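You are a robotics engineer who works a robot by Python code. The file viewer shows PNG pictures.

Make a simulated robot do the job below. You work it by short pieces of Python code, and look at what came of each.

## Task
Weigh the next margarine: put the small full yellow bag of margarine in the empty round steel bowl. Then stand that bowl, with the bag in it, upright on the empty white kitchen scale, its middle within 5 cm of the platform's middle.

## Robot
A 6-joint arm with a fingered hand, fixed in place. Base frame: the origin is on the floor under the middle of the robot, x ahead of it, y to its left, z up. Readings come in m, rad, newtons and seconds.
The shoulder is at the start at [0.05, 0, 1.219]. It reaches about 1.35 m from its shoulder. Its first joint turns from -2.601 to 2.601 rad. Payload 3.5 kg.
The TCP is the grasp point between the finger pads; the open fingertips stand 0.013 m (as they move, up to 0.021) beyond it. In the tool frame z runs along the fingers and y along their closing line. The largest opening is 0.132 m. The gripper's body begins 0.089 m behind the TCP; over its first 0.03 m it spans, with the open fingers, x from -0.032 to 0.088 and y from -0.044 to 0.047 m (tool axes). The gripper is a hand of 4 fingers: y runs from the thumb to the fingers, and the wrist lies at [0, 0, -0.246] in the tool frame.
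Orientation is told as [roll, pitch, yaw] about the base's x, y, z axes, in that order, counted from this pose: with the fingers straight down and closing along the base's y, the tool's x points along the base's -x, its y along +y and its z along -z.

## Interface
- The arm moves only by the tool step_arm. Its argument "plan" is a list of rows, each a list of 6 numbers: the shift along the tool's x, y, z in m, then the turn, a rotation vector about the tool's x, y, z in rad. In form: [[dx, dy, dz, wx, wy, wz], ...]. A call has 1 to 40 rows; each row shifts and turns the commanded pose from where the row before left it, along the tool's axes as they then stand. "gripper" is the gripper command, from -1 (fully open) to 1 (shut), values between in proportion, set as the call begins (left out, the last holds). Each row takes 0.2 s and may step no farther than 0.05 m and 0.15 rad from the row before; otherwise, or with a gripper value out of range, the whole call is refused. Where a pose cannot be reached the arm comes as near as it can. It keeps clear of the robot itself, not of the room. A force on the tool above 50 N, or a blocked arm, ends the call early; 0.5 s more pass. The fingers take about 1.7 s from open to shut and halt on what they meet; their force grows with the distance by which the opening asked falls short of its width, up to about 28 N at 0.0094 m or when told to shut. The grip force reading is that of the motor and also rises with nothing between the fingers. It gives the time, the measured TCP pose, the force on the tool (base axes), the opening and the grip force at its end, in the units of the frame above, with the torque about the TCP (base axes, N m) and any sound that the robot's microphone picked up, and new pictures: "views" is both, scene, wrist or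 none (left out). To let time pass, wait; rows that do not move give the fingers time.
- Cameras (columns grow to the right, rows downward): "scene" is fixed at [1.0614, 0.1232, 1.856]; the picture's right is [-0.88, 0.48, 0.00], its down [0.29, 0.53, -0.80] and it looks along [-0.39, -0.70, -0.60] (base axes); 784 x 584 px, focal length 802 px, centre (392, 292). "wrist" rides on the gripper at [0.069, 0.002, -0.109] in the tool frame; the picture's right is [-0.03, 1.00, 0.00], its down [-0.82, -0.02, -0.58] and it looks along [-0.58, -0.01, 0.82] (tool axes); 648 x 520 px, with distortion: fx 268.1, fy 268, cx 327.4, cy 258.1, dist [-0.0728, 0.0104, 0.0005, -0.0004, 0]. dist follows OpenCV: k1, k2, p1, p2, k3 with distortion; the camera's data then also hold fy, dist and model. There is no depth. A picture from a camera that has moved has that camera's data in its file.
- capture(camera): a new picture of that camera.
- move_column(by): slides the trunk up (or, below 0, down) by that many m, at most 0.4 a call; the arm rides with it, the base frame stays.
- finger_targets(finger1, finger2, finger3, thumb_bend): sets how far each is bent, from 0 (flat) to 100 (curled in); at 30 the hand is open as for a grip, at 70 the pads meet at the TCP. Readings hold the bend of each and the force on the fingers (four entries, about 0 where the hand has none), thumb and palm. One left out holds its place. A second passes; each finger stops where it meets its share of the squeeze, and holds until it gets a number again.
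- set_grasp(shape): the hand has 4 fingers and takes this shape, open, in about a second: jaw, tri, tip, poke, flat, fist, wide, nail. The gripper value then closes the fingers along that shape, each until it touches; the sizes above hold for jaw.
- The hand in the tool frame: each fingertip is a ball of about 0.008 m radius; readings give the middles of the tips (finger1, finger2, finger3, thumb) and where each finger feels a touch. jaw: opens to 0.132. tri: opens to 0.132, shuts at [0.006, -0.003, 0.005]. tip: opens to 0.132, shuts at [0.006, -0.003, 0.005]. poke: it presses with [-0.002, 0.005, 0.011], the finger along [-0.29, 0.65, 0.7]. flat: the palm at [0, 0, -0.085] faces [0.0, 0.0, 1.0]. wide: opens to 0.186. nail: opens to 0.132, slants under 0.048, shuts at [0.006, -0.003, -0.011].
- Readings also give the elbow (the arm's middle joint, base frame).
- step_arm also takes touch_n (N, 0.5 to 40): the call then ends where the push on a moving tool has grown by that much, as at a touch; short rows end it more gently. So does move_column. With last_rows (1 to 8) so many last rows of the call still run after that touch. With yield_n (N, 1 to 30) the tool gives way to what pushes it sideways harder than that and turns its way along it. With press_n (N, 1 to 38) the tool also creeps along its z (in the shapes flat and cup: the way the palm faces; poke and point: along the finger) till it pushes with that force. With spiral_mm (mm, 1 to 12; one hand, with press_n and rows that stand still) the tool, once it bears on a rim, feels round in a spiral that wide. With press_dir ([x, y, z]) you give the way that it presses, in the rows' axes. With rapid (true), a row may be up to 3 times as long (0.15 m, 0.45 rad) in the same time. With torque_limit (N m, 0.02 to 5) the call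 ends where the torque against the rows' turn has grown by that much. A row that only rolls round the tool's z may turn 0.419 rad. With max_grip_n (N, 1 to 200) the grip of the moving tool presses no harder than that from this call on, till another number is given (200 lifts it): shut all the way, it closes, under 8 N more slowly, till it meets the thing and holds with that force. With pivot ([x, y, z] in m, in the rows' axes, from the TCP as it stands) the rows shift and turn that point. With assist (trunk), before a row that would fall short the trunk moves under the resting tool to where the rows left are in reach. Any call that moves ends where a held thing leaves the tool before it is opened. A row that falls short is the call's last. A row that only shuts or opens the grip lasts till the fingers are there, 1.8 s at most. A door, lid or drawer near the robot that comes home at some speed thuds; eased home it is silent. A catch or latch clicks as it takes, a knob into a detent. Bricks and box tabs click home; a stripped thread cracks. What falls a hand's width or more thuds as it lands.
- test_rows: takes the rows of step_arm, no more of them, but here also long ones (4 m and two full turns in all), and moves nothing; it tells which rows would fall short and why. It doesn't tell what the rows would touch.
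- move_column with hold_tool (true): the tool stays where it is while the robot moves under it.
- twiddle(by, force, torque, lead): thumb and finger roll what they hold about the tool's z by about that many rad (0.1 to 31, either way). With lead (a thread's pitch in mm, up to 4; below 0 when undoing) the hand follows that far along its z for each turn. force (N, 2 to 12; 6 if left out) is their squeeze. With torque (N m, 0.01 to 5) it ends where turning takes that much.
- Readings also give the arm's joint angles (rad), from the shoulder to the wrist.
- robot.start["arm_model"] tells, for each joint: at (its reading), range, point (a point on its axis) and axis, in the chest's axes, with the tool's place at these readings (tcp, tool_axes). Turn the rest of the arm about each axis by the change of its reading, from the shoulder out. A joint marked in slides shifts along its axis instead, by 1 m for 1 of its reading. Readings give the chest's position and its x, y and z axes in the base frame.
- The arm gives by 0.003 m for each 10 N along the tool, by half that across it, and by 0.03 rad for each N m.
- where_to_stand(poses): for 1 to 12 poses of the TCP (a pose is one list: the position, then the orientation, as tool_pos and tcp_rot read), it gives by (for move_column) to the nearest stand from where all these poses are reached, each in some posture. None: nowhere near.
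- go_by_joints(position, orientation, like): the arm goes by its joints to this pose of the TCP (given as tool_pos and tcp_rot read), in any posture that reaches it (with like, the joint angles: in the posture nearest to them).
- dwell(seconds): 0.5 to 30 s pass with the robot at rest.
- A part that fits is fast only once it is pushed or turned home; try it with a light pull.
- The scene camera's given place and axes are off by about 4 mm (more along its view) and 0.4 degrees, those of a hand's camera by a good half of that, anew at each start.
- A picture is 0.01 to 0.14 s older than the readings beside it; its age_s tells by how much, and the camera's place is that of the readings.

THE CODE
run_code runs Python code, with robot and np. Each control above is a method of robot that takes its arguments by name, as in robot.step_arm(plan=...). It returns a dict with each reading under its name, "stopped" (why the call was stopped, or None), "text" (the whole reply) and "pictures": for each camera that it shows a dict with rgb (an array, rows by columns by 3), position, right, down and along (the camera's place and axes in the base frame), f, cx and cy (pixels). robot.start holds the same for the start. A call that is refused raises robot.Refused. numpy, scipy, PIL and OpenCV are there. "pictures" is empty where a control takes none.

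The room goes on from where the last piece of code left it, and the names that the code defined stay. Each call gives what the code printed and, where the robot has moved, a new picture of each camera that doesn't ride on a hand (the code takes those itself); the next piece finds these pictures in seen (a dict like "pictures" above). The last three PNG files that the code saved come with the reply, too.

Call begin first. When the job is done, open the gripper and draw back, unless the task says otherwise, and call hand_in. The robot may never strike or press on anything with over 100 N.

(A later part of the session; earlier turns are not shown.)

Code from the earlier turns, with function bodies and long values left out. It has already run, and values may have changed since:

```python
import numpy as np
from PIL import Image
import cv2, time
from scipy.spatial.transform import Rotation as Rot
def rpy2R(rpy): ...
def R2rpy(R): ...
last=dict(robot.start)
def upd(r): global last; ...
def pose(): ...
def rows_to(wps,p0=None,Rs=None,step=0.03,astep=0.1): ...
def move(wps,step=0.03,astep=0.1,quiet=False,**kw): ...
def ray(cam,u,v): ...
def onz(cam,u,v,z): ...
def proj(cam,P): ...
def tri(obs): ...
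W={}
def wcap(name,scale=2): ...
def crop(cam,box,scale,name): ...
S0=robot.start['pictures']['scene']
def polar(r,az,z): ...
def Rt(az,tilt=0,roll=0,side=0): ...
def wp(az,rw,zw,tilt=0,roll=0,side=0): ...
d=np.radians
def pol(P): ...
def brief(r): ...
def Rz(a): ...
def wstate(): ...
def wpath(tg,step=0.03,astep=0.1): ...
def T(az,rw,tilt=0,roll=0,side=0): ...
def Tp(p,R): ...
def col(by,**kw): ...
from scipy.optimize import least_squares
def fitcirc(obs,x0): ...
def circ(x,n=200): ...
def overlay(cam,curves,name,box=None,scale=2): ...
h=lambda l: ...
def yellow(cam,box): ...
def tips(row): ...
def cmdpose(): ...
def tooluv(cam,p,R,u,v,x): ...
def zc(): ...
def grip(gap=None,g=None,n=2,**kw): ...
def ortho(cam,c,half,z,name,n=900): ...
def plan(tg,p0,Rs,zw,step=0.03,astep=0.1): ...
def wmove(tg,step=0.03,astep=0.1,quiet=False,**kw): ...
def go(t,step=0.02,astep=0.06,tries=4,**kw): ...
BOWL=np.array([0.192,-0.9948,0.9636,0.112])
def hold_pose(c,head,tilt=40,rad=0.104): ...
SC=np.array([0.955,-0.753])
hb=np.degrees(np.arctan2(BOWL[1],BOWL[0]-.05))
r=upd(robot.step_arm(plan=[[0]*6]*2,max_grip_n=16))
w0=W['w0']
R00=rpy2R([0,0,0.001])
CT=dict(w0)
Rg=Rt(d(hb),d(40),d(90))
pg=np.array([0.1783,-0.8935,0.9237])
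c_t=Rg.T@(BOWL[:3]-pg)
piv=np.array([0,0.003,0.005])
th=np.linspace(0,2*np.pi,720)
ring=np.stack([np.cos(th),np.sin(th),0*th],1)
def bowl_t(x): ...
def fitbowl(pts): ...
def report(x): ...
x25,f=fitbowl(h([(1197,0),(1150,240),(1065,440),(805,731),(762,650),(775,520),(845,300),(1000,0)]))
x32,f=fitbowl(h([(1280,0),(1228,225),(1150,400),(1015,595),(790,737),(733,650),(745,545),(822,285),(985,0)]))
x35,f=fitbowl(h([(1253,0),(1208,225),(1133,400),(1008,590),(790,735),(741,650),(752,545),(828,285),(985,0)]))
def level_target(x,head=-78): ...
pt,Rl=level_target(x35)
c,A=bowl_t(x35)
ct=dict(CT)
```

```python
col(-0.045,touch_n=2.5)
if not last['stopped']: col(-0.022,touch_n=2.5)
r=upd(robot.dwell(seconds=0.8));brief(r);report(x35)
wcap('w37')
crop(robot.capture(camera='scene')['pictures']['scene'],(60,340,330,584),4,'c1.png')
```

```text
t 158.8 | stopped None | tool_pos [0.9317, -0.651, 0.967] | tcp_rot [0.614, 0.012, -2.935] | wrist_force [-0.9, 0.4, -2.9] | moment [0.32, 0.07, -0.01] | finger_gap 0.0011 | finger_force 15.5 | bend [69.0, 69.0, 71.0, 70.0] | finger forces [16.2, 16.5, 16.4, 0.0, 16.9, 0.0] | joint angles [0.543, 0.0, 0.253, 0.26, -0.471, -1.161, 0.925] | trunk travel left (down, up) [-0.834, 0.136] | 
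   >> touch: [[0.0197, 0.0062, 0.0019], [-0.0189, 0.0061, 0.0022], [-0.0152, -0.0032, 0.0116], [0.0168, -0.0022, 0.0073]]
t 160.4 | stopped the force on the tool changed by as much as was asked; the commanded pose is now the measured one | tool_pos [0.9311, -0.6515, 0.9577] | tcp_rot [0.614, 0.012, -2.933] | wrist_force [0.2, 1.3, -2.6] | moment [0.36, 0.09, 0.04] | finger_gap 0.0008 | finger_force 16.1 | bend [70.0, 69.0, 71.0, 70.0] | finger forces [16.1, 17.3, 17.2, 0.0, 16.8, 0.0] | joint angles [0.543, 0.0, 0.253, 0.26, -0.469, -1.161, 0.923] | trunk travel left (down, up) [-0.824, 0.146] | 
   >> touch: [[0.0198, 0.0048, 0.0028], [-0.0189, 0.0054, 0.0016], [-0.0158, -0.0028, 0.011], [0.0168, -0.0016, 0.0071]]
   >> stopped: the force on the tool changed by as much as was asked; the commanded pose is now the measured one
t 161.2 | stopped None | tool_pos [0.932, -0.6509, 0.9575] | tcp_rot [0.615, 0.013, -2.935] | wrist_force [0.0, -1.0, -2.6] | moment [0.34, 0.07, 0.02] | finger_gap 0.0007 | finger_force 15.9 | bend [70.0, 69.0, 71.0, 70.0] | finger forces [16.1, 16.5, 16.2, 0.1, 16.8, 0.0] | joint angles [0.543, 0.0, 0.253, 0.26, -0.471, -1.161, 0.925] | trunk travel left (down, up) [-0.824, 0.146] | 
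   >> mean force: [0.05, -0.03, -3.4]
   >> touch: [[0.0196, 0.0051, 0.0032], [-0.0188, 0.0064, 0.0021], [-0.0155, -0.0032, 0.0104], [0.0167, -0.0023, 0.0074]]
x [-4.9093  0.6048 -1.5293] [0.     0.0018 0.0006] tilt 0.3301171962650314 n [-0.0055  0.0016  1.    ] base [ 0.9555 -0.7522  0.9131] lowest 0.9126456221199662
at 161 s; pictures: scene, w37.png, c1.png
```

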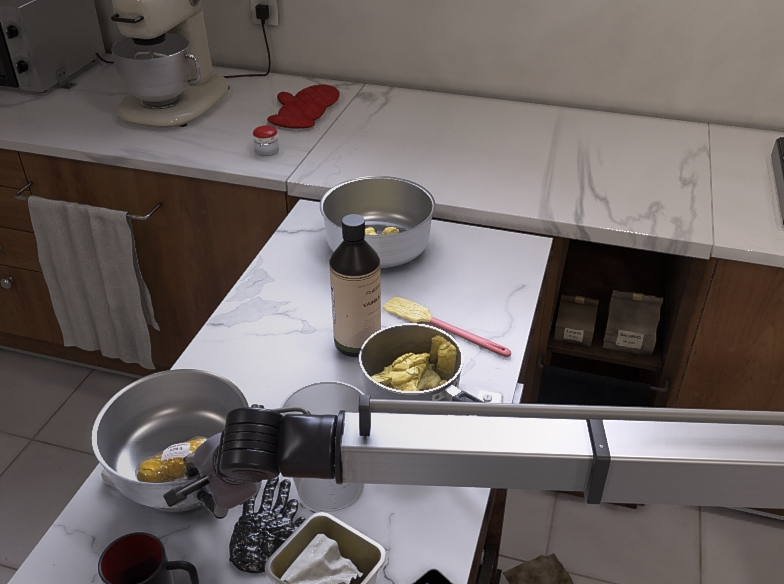

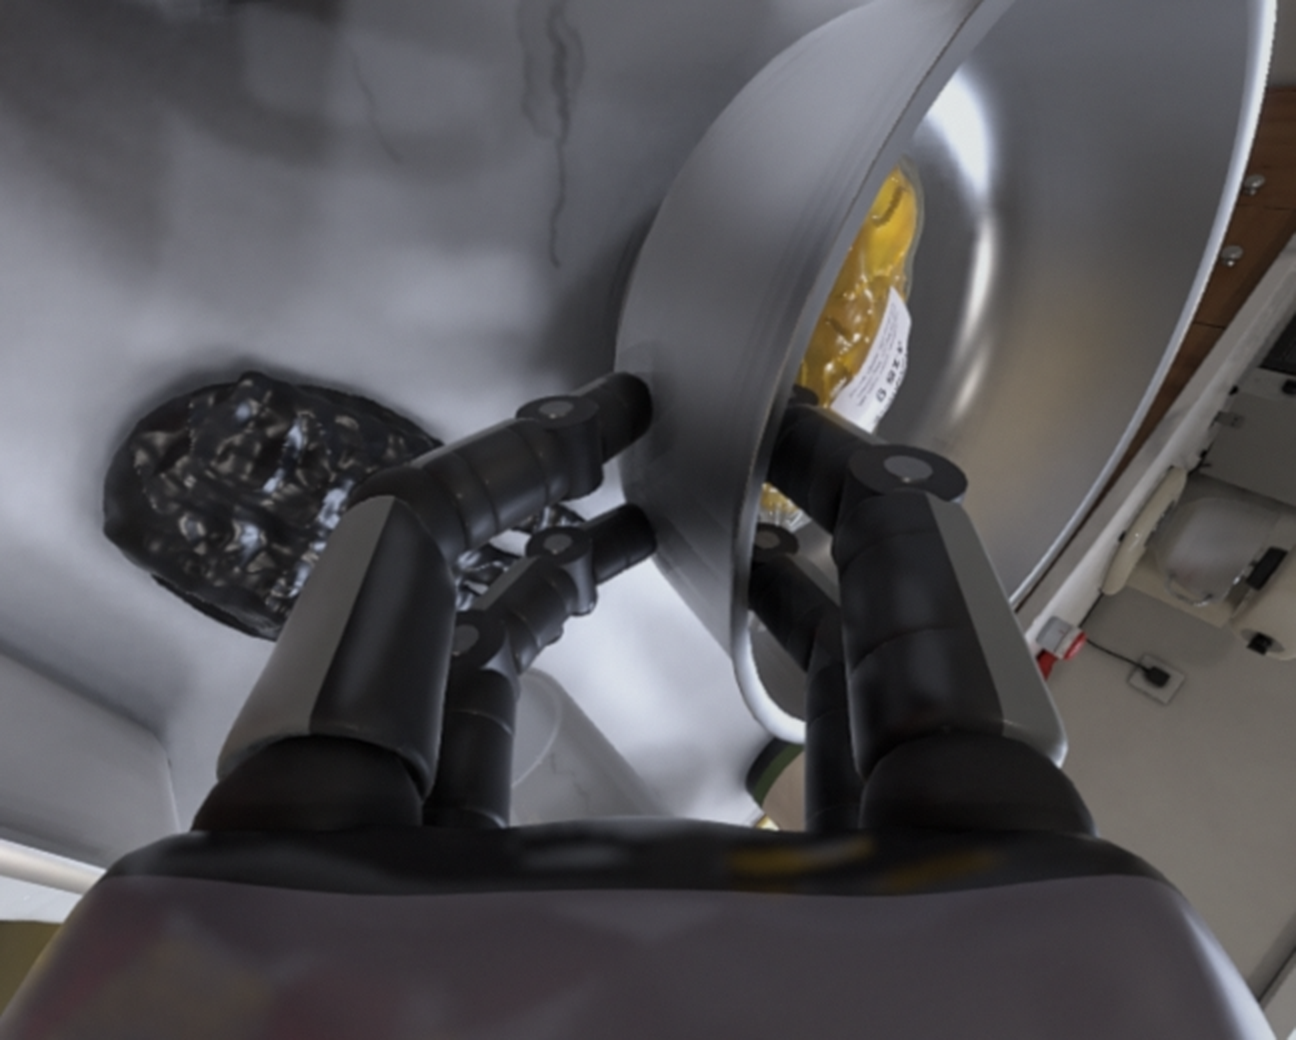

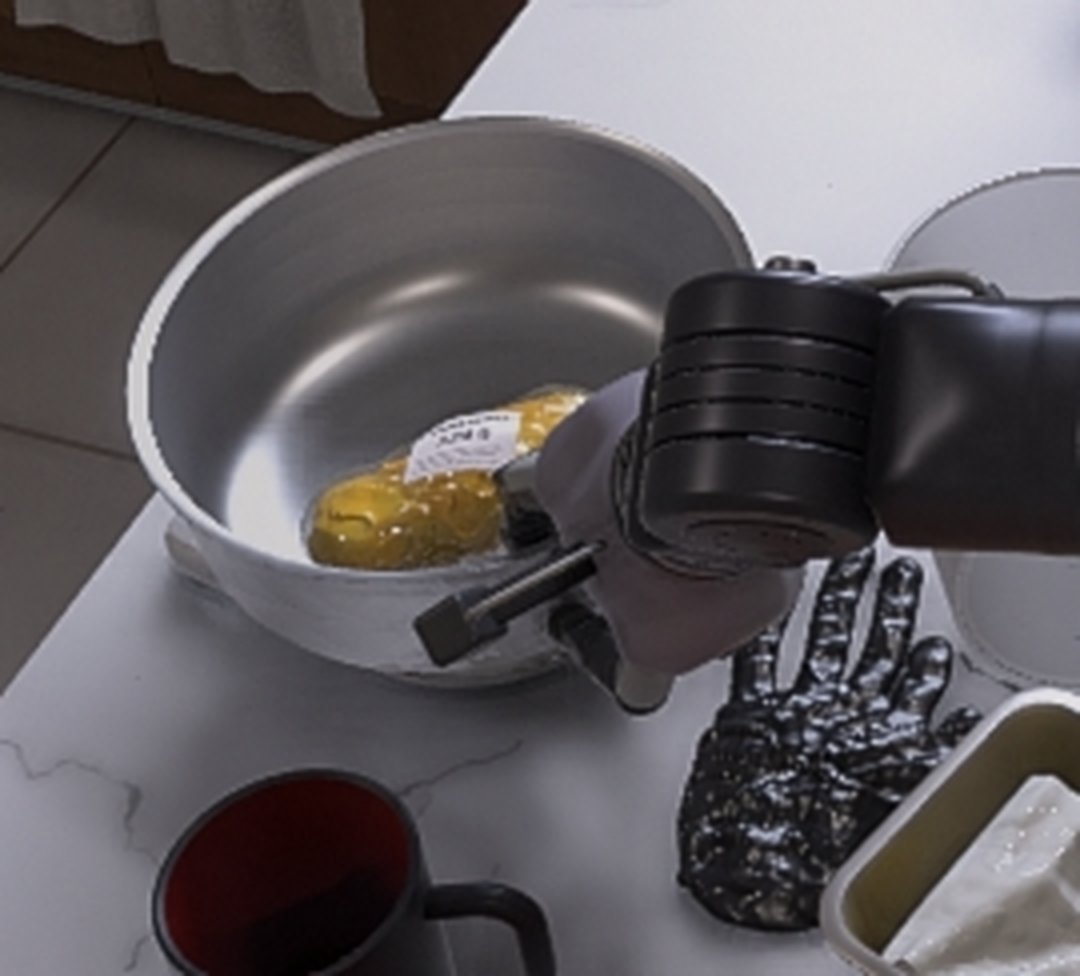

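```python
r=upd(robot.step_arm(plan=[[0]*6]*4,max_grip_n=11));brief(r)
col(-0.001)
r=upd(robot.step_arm(plan=[[0]*6]*4,max_grip_n=6));brief(r)
r=upd(robot.step_arm(plan=[[0]*6]*4,max_grip_n=3));brief(r)
wcap('w38')
```

```text
t 162.5 | stopped None | tool_pos [0.932, -0.6509, 0.958] | tcp_rot [0.617, 0.015, -2.935] | wrist_force [0.2, -1.4, -1.0] | moment [0.24, 0.03, 0.0] | finger_gap 0.0005 | finger_force 10.9 | bend [69.0, 69.0, 71.0, 70.0] | finger forces [12.1, 12.0, 11.3, 0.1, 12.6, 0.0] | joint angles [0.543, 0.0, 0.253, 0.26, -0.473, -1.159, 0.927] | trunk travel left (down, up) [-0.824, 0.146] | 
   >> mean force: [0.2, -0.5, -2.41]
   >> touch: [[0.0203, 0.0058, 0.0024], [-0.0186, 0.0061, 0.0017], [-0.0166, -0.003, 0.011], [0.0165, -0.0016, 0.007]]
   >> joints allow a turn about the tool's z of: [2.094, -3.84]
t 163.3 | stopped None | tool_pos [0.9321, -0.6514, 0.9566] | tcp_rot [0.618, 0.011, -2.936] | wrist_force [0.9, -1.1, -0.4] | moment [0.21, -0.04, 0.04] | finger_gap 0.0006 | finger_force 10.5 | bend [69.0, 69.0, 71.0, 70.0] | finger forces [11.3, 11.2, 9.6, 0.1, 12.6, 0.0] | joint angles [0.543, 0.0, 0.253, 0.258, -0.475, -1.157, 0.927] | trunk travel left (down, up) [-0.823, 0.147] | 
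   >> touch: [[0.0199, 0.0057, 0.0027], [-0.0185, 0.0061, 0.0028], [-0.0163, -0.0016, 0.0107], [0.0165, -0.0021, 0.0071]]
t 164.6 | stopped None | tool_pos [0.932, -0.6516, 0.957] | tcp_rot [0.62, 0.012, -2.934] | wrist_force [0.8, -1.5, 0.5] | moment [0.17, -0.02, 0.04] | finger_gap 0.0015 | finger_force 6.6 | bend [69.0, 68.0, 71.0, 70.0] | finger forces [7.0, 6.9, 5.2, 0.0, 7.2, 0.0] | joint angles [0.541, 0.0, 0.253, 0.258, -0.476, -1.155, 0.929] | trunk travel left (down, up) [-0.823, 0.147] | 
   >> mean force: [0.59, -0.71, 0.52]
   >> touch: [[0.0202, 0.0057, 0.0032], [-0.0187, 0.0069, 0.0015], [-0.0167, -0.001, 0.0091], [0.0168, -0.001, 0.007]]
   >> joints allow a turn about the tool's z of: [2.094, -3.84]
t 165.9 | stopped None | tool_pos [0.9305, -0.6504, 0.9577] | tcp_rot [0.623, 0.012, -2.935] | wrist_force [0.5, -0.7, 1.4] | moment [0.04, -0.05, 0.01] | finger_gap 0.002 | finger_force 3.0 | bend [68.0, 68.0, 71.0, 70.0] | finger forces [4.1, 3.5, 2.6, 0.0, 4.5, 0.0] | joint angles [0.541, 0.0, 0.253, 0.258, -0.478, -1.155, 0.929] | trunk travel left (down, up) [-0.823, 0.147] | 
   >> mean force: [0.5, -1.0, 1.41]
   >> touch: [[0.0197, 0.0073, 0.0024], [-0.0184, 0.0066, 0.0022], [-0.0176, -0.0004, 0.0087], [0.0173, -0.0007, 0.0071]]
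   >> joints allow a turn about the tool's z of: [2.094, -3.84]
at 166 s; pictures: scene, w38.png
```

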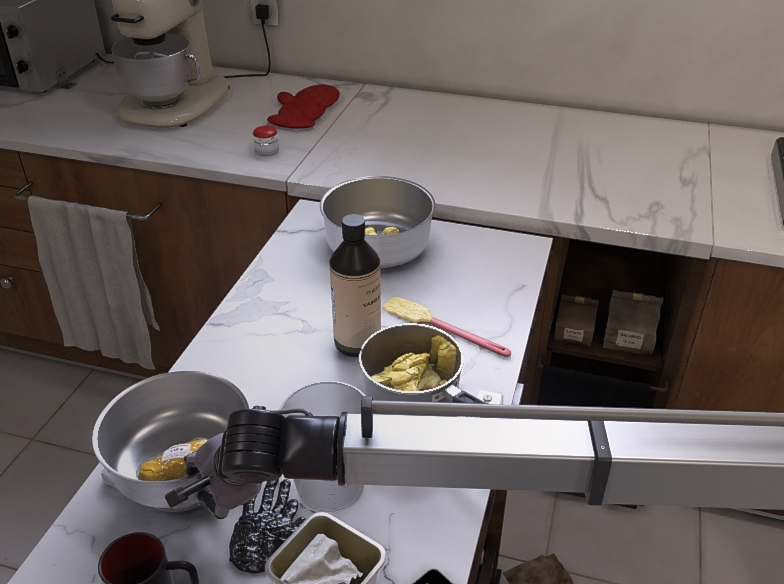

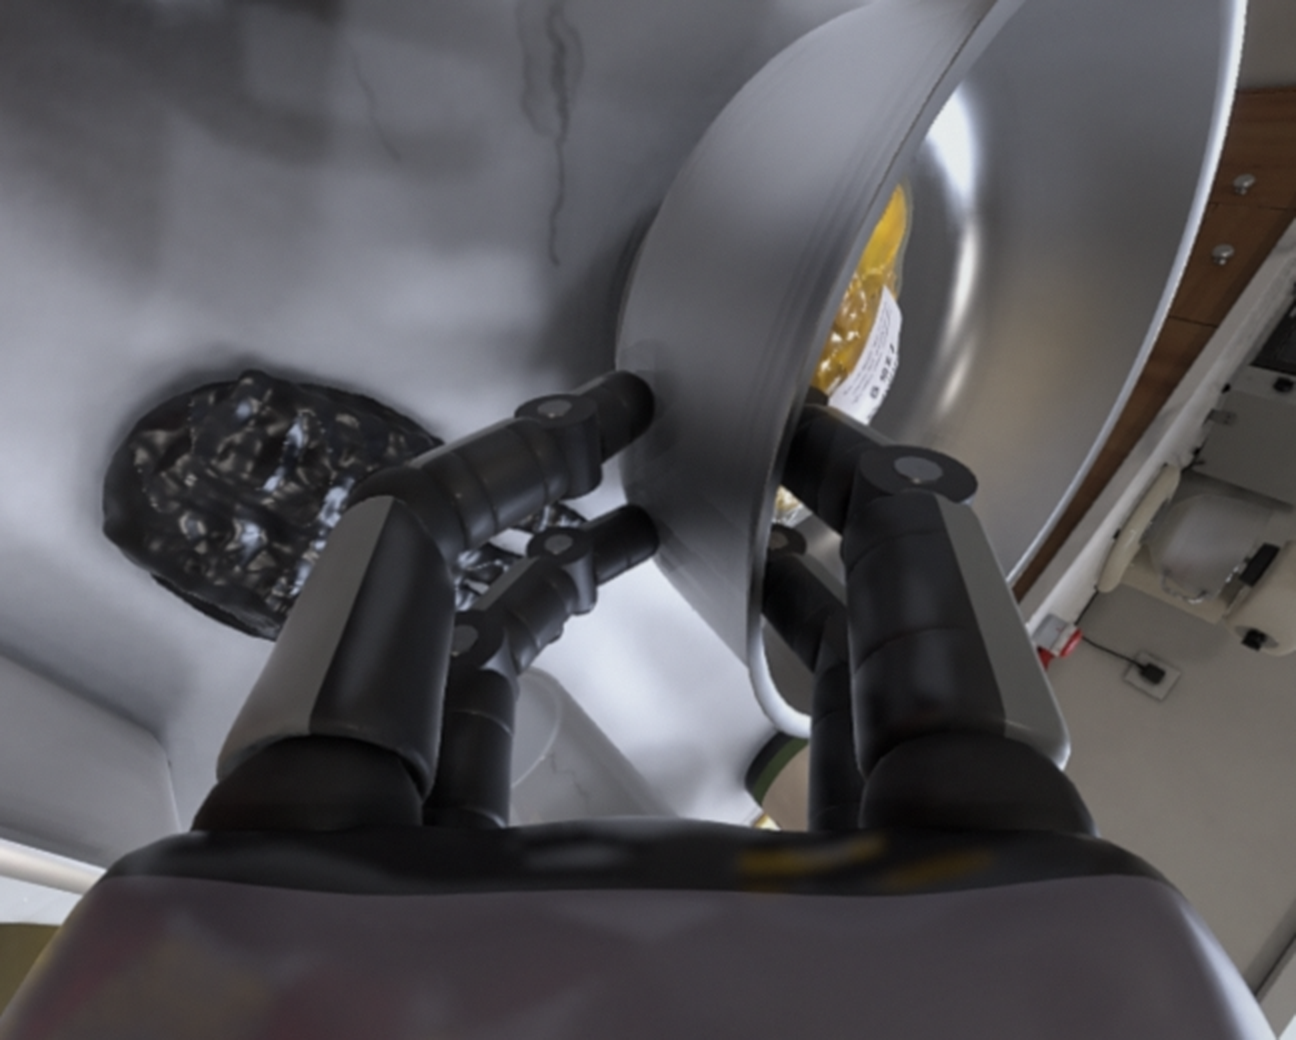

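```python
r=grip(0.054,n=3)
wcap('w39')
col(0.085,touch_n=2)
wcap('w40')
```

```text
t 168.9 | stopped None | tool_pos [0.9316, -0.6509, 0.9573] | tcp_rot [0.61, 0.012, -2.935] | wrist_force [0.1, -0.6, -0.1] | moment [0.01, -0.02, -0.03] | finger_gap 0.054 | finger_force 0.1 | bend [53.0, 53.0, 54.0, 54.0] | finger forces [0.0, 0.1, 0.0, 0.0, 0.0, 0.0] | joint angles [0.543, 0.0, 0.253, 0.26, -0.468, -1.162, 0.923] | trunk travel left (down, up) [-0.823, 0.147] | 
   >> mean force: [0.07, 0.15, -0.01]
   >> joints allow a turn about the tool's z of: [2.094, -3.84]
t 174.7 | stopped None | tool_pos [0.9322, -0.6515, 1.0411] | tcp_rot [0.61, 0.012, -2.935] | wrist_force [-0.2, -0.5, -0.1] | moment [0.0, -0.01, -0.01] | finger_gap 0.054 | finger_force 0.1 | bend [53.0, 53.0, 54.0, 54.0] | finger forces [0.1, 0.1, 0.0, 0.1, 0.0, 0.0] | joint angles [0.543, 0.0, 0.253, 0.26, -0.468, -1.161, 0.923] | trunk travel left (down, up) [-0.908, 0.062] |
at 175 s; pictures: scene, w39.png, w40.png
```

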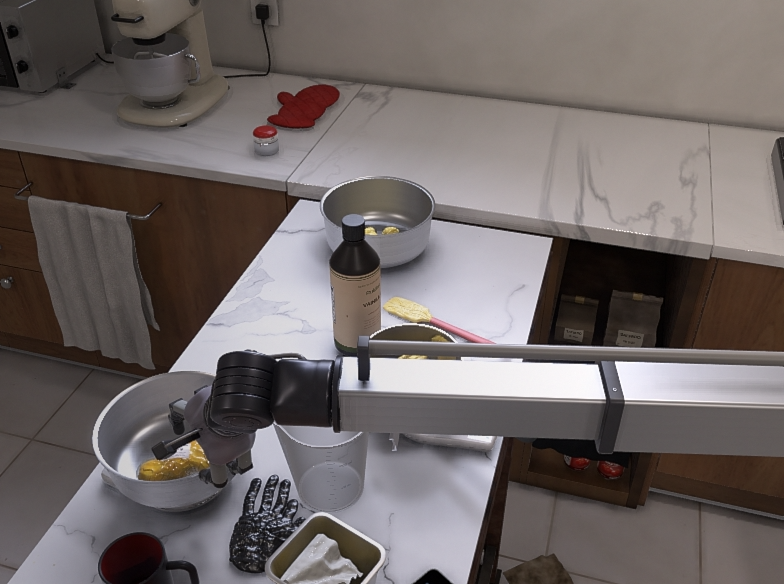

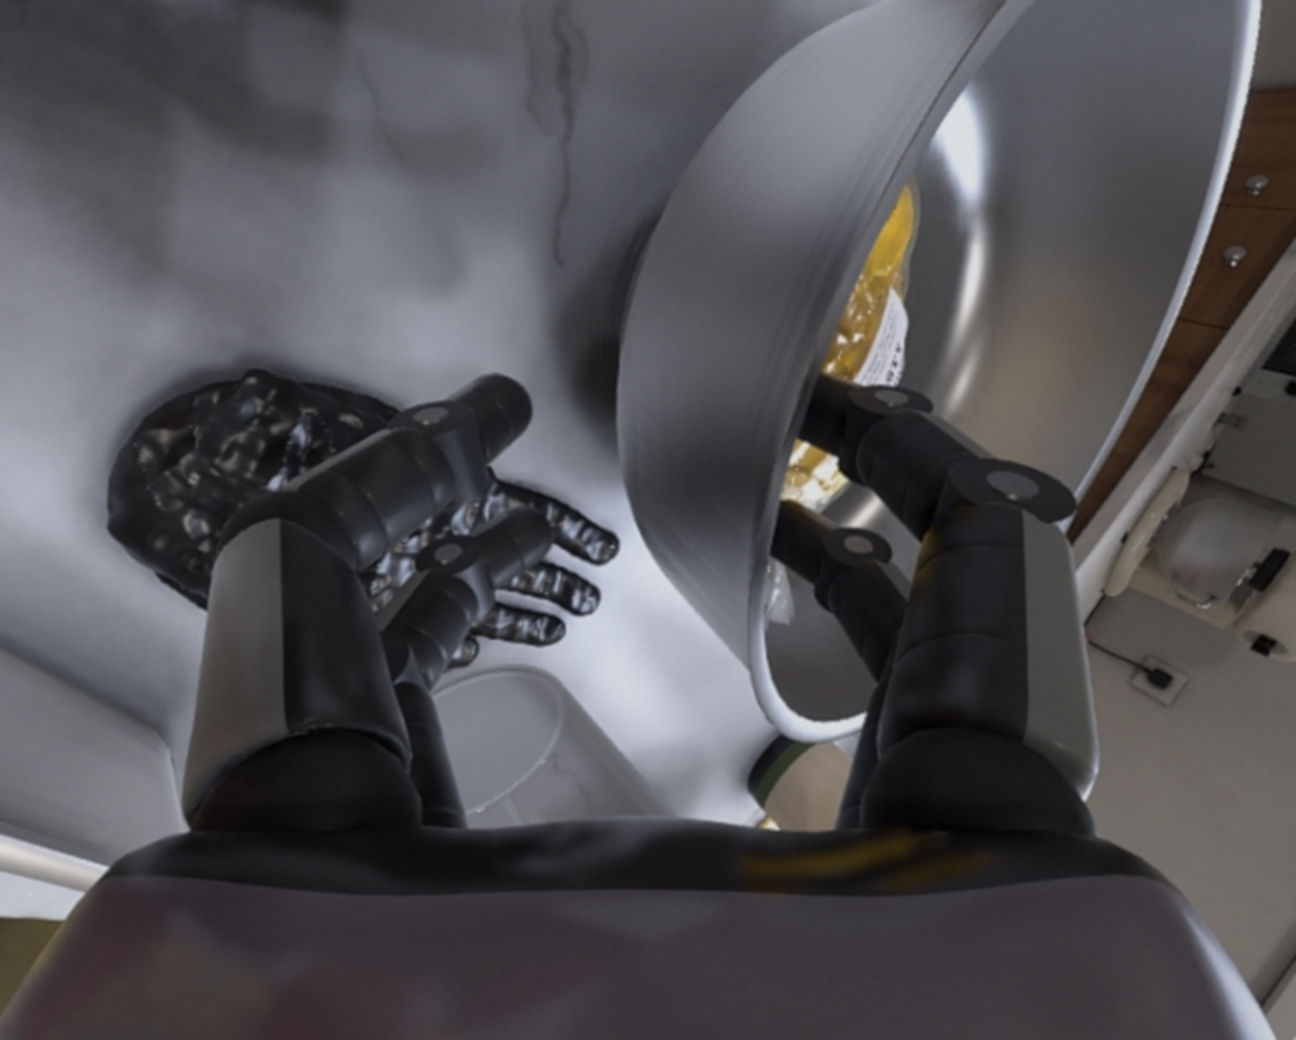

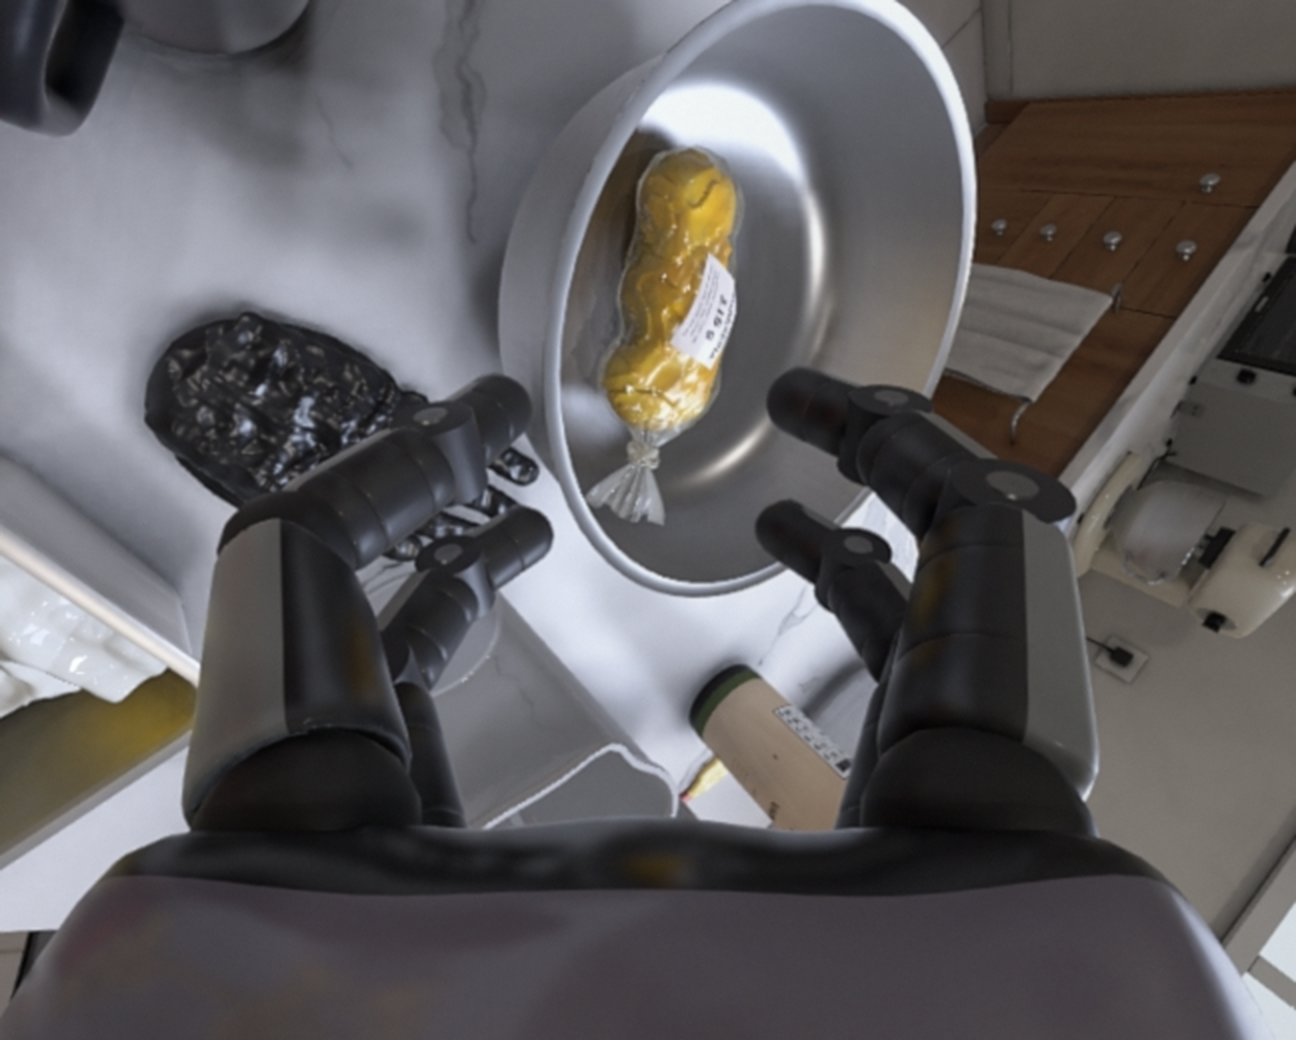

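```python
col(0.061)
wcap('w41')
go(T(-30,0.72,40,90),step=0.03,astep=0.08)
wcap('w42')
go(T(-12,0.52,30,90),step=0.03,astep=0.08)
r=grip(g=-1,n=3,max_grip_n=200)
S1=robot.capture(camera='scene')['pictures']['scene']
b40,f=fitcirc([(W['w40'],h([(975,190),(541,385),(700,597),(930,395),(655,65)])),(W['w39'],h([(1261,0),(748,630),(815,743),(1160,355)]))],[0.955,-0.753,0.997,0.112]);print(b40,f,np.linalg.norm(b40[:2]-SC))
# scene-only check: platform centre before, rim centre now
pl=onz(S0,181.3,464.2,0.912);print('platform by scene',pl)
overlay(S1,[circ([pl[0],pl[1],0.912+0.085,0.112],100)],'c1.png',(60,340,330,584),4)
df=np.abs(cv2.GaussianBlur(S1['rgb'],(3,3),0).astype(int)-cv2.GaussianBlur(S0['rgb'],(3,3),0).astype(int)).max(2)
Image.fromarray(np.clip(df*4,0,255).astype(np.uint8)).save('c2.png')
Image.fromarray(W['w42']['rgb']).resize((1296,1040),Image.LANCZOS).save('c3.png')
```

```text
t 175.8 | stopped None | tool_pos [0.9311, -0.6502, 1.1027] | tcp_rot [0.61, 0.012, -2.935] | wrist_force [-0.4, 0.2, 0.4] | moment [0.03, -0.03, -0.01] | finger_gap 0.054 | finger_force 0.0 | bend [53.0, 53.0, 54.0, 54.0] | finger forces [0.1, 0.0, 0.0, 0.1, 0.0, 0.0] | joint angles [0.543, 0.0, 0.253, 0.26, -0.466, -1.162, 0.923] | trunk travel left (down, up) [-0.969, 0.001] | 
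t 183.5 | stopped None | tool_pos [0.6796, -0.1349, 1.0915] | tcp_rot [0.524, 0.001, -1.778] | wrist_force [1.0, 0.3, -1.3] | moment [-0.02, 0.0, -0.05] | finger_gap 0.1315 | finger_force 0.0 | bend [30.0, 30.0, 30.0, 30.0] | finger forces [0.0, 0.0, 0.1, 0.1, 0.1, 0.1] | joint angles [0.211, 0.0, 0.017, 0.023, 0.005, -1.047, -0.005] | trunk travel left (down, up) [-0.969, 0.001] | 
   >> mean force: [0.03, -0.04, -0.17]
   >> joints allow a turn about the tool's z of: [2.967, -2.967]
[ 0.9539 -0.7483  1.001   0.1089] [-0.5 -0.4  0.2  0.2  0.2  0.3 -0.   0.1 -0.6] 0.0048654873628666846
platform by scene [ 0.945  -0.7508  0.912 ]
at 183 s; pictures: scene, c1.png, c2.png, c3.png
```

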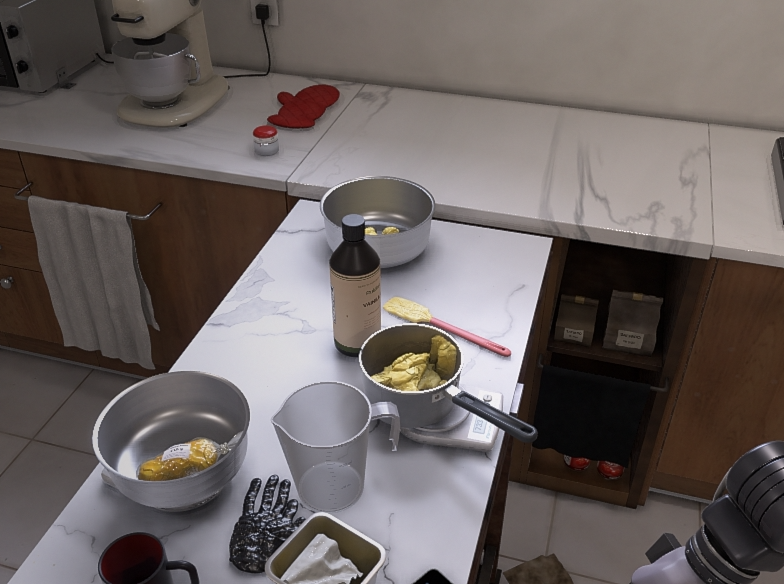

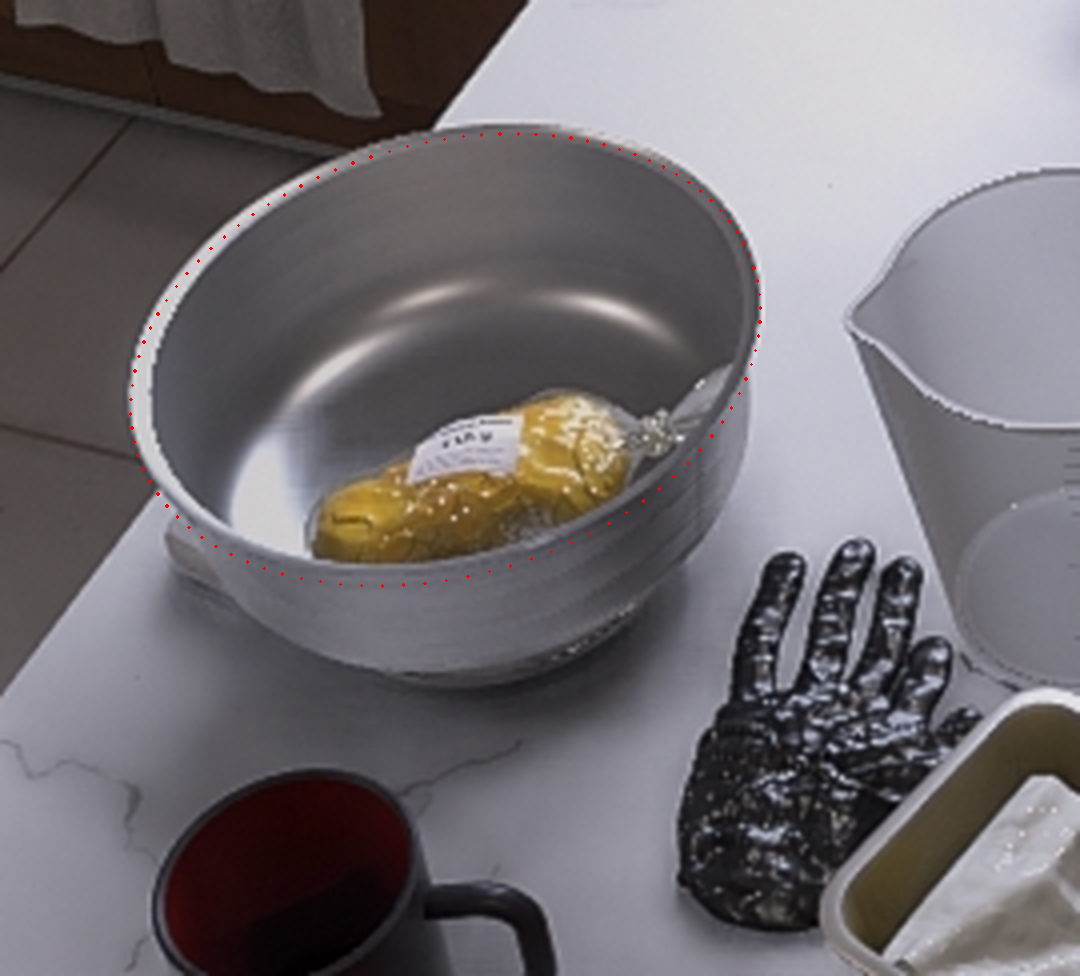

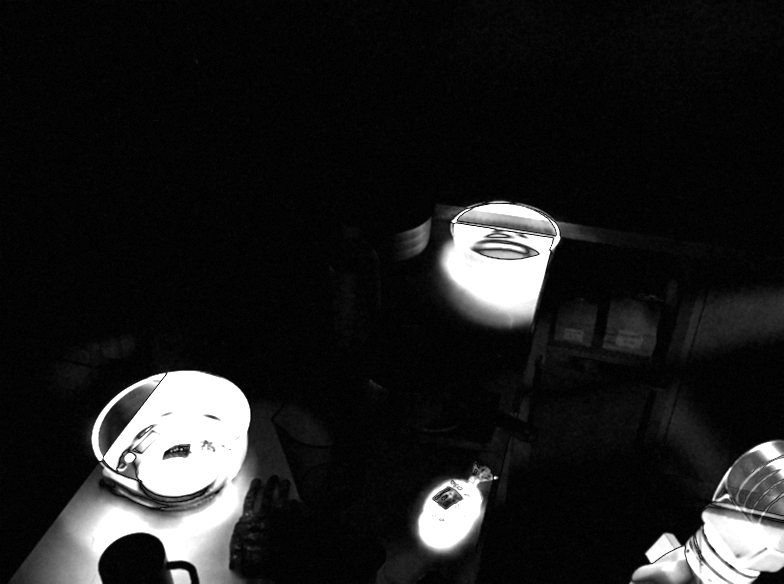

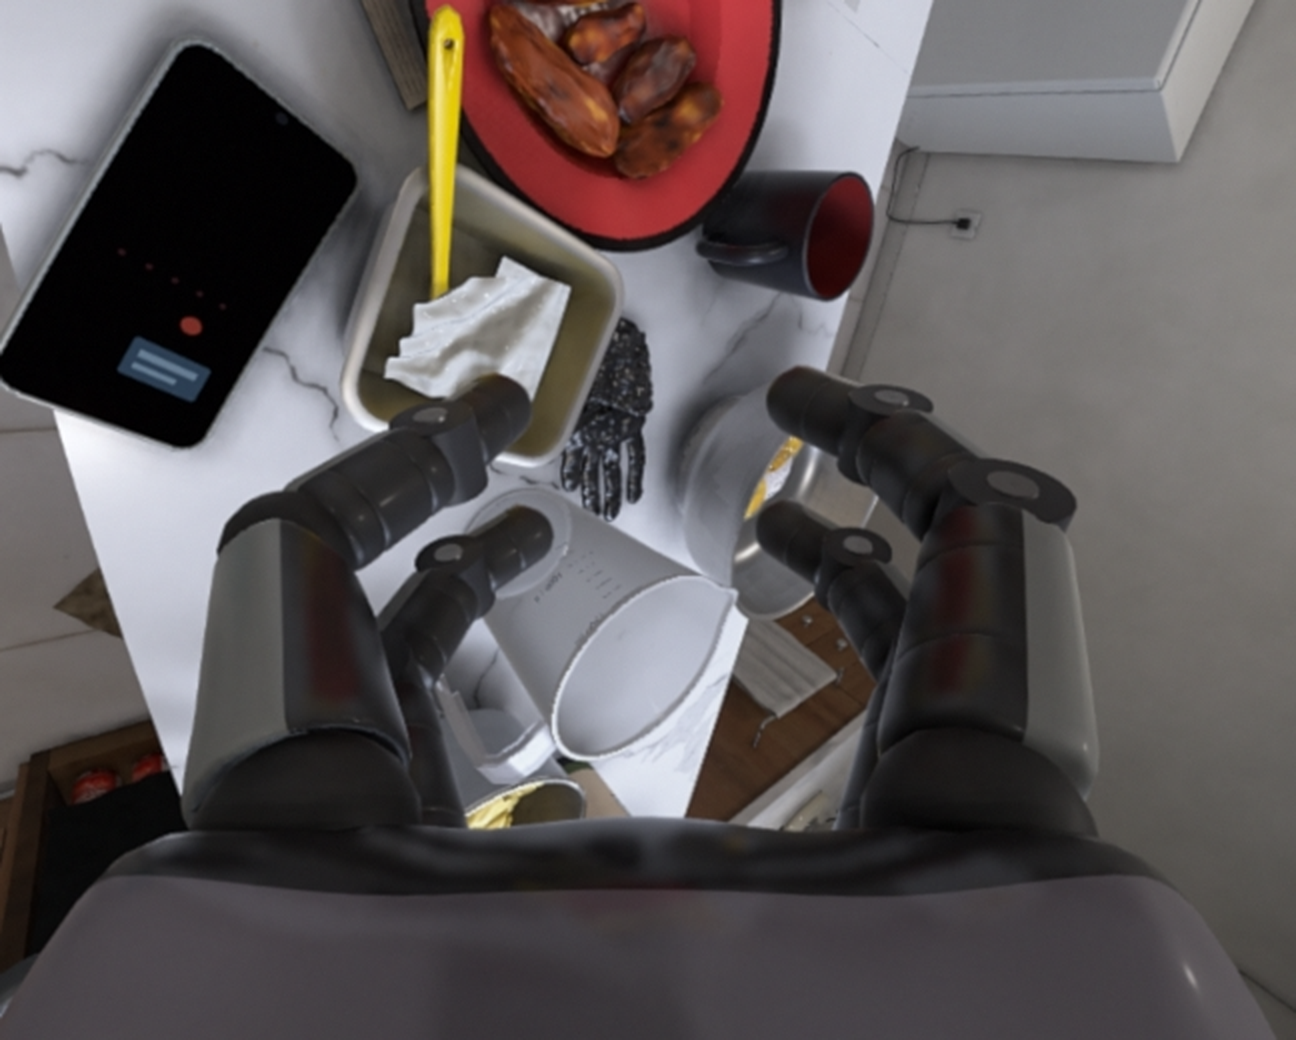

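Request:
hand_in()

```text
Handed in.
```

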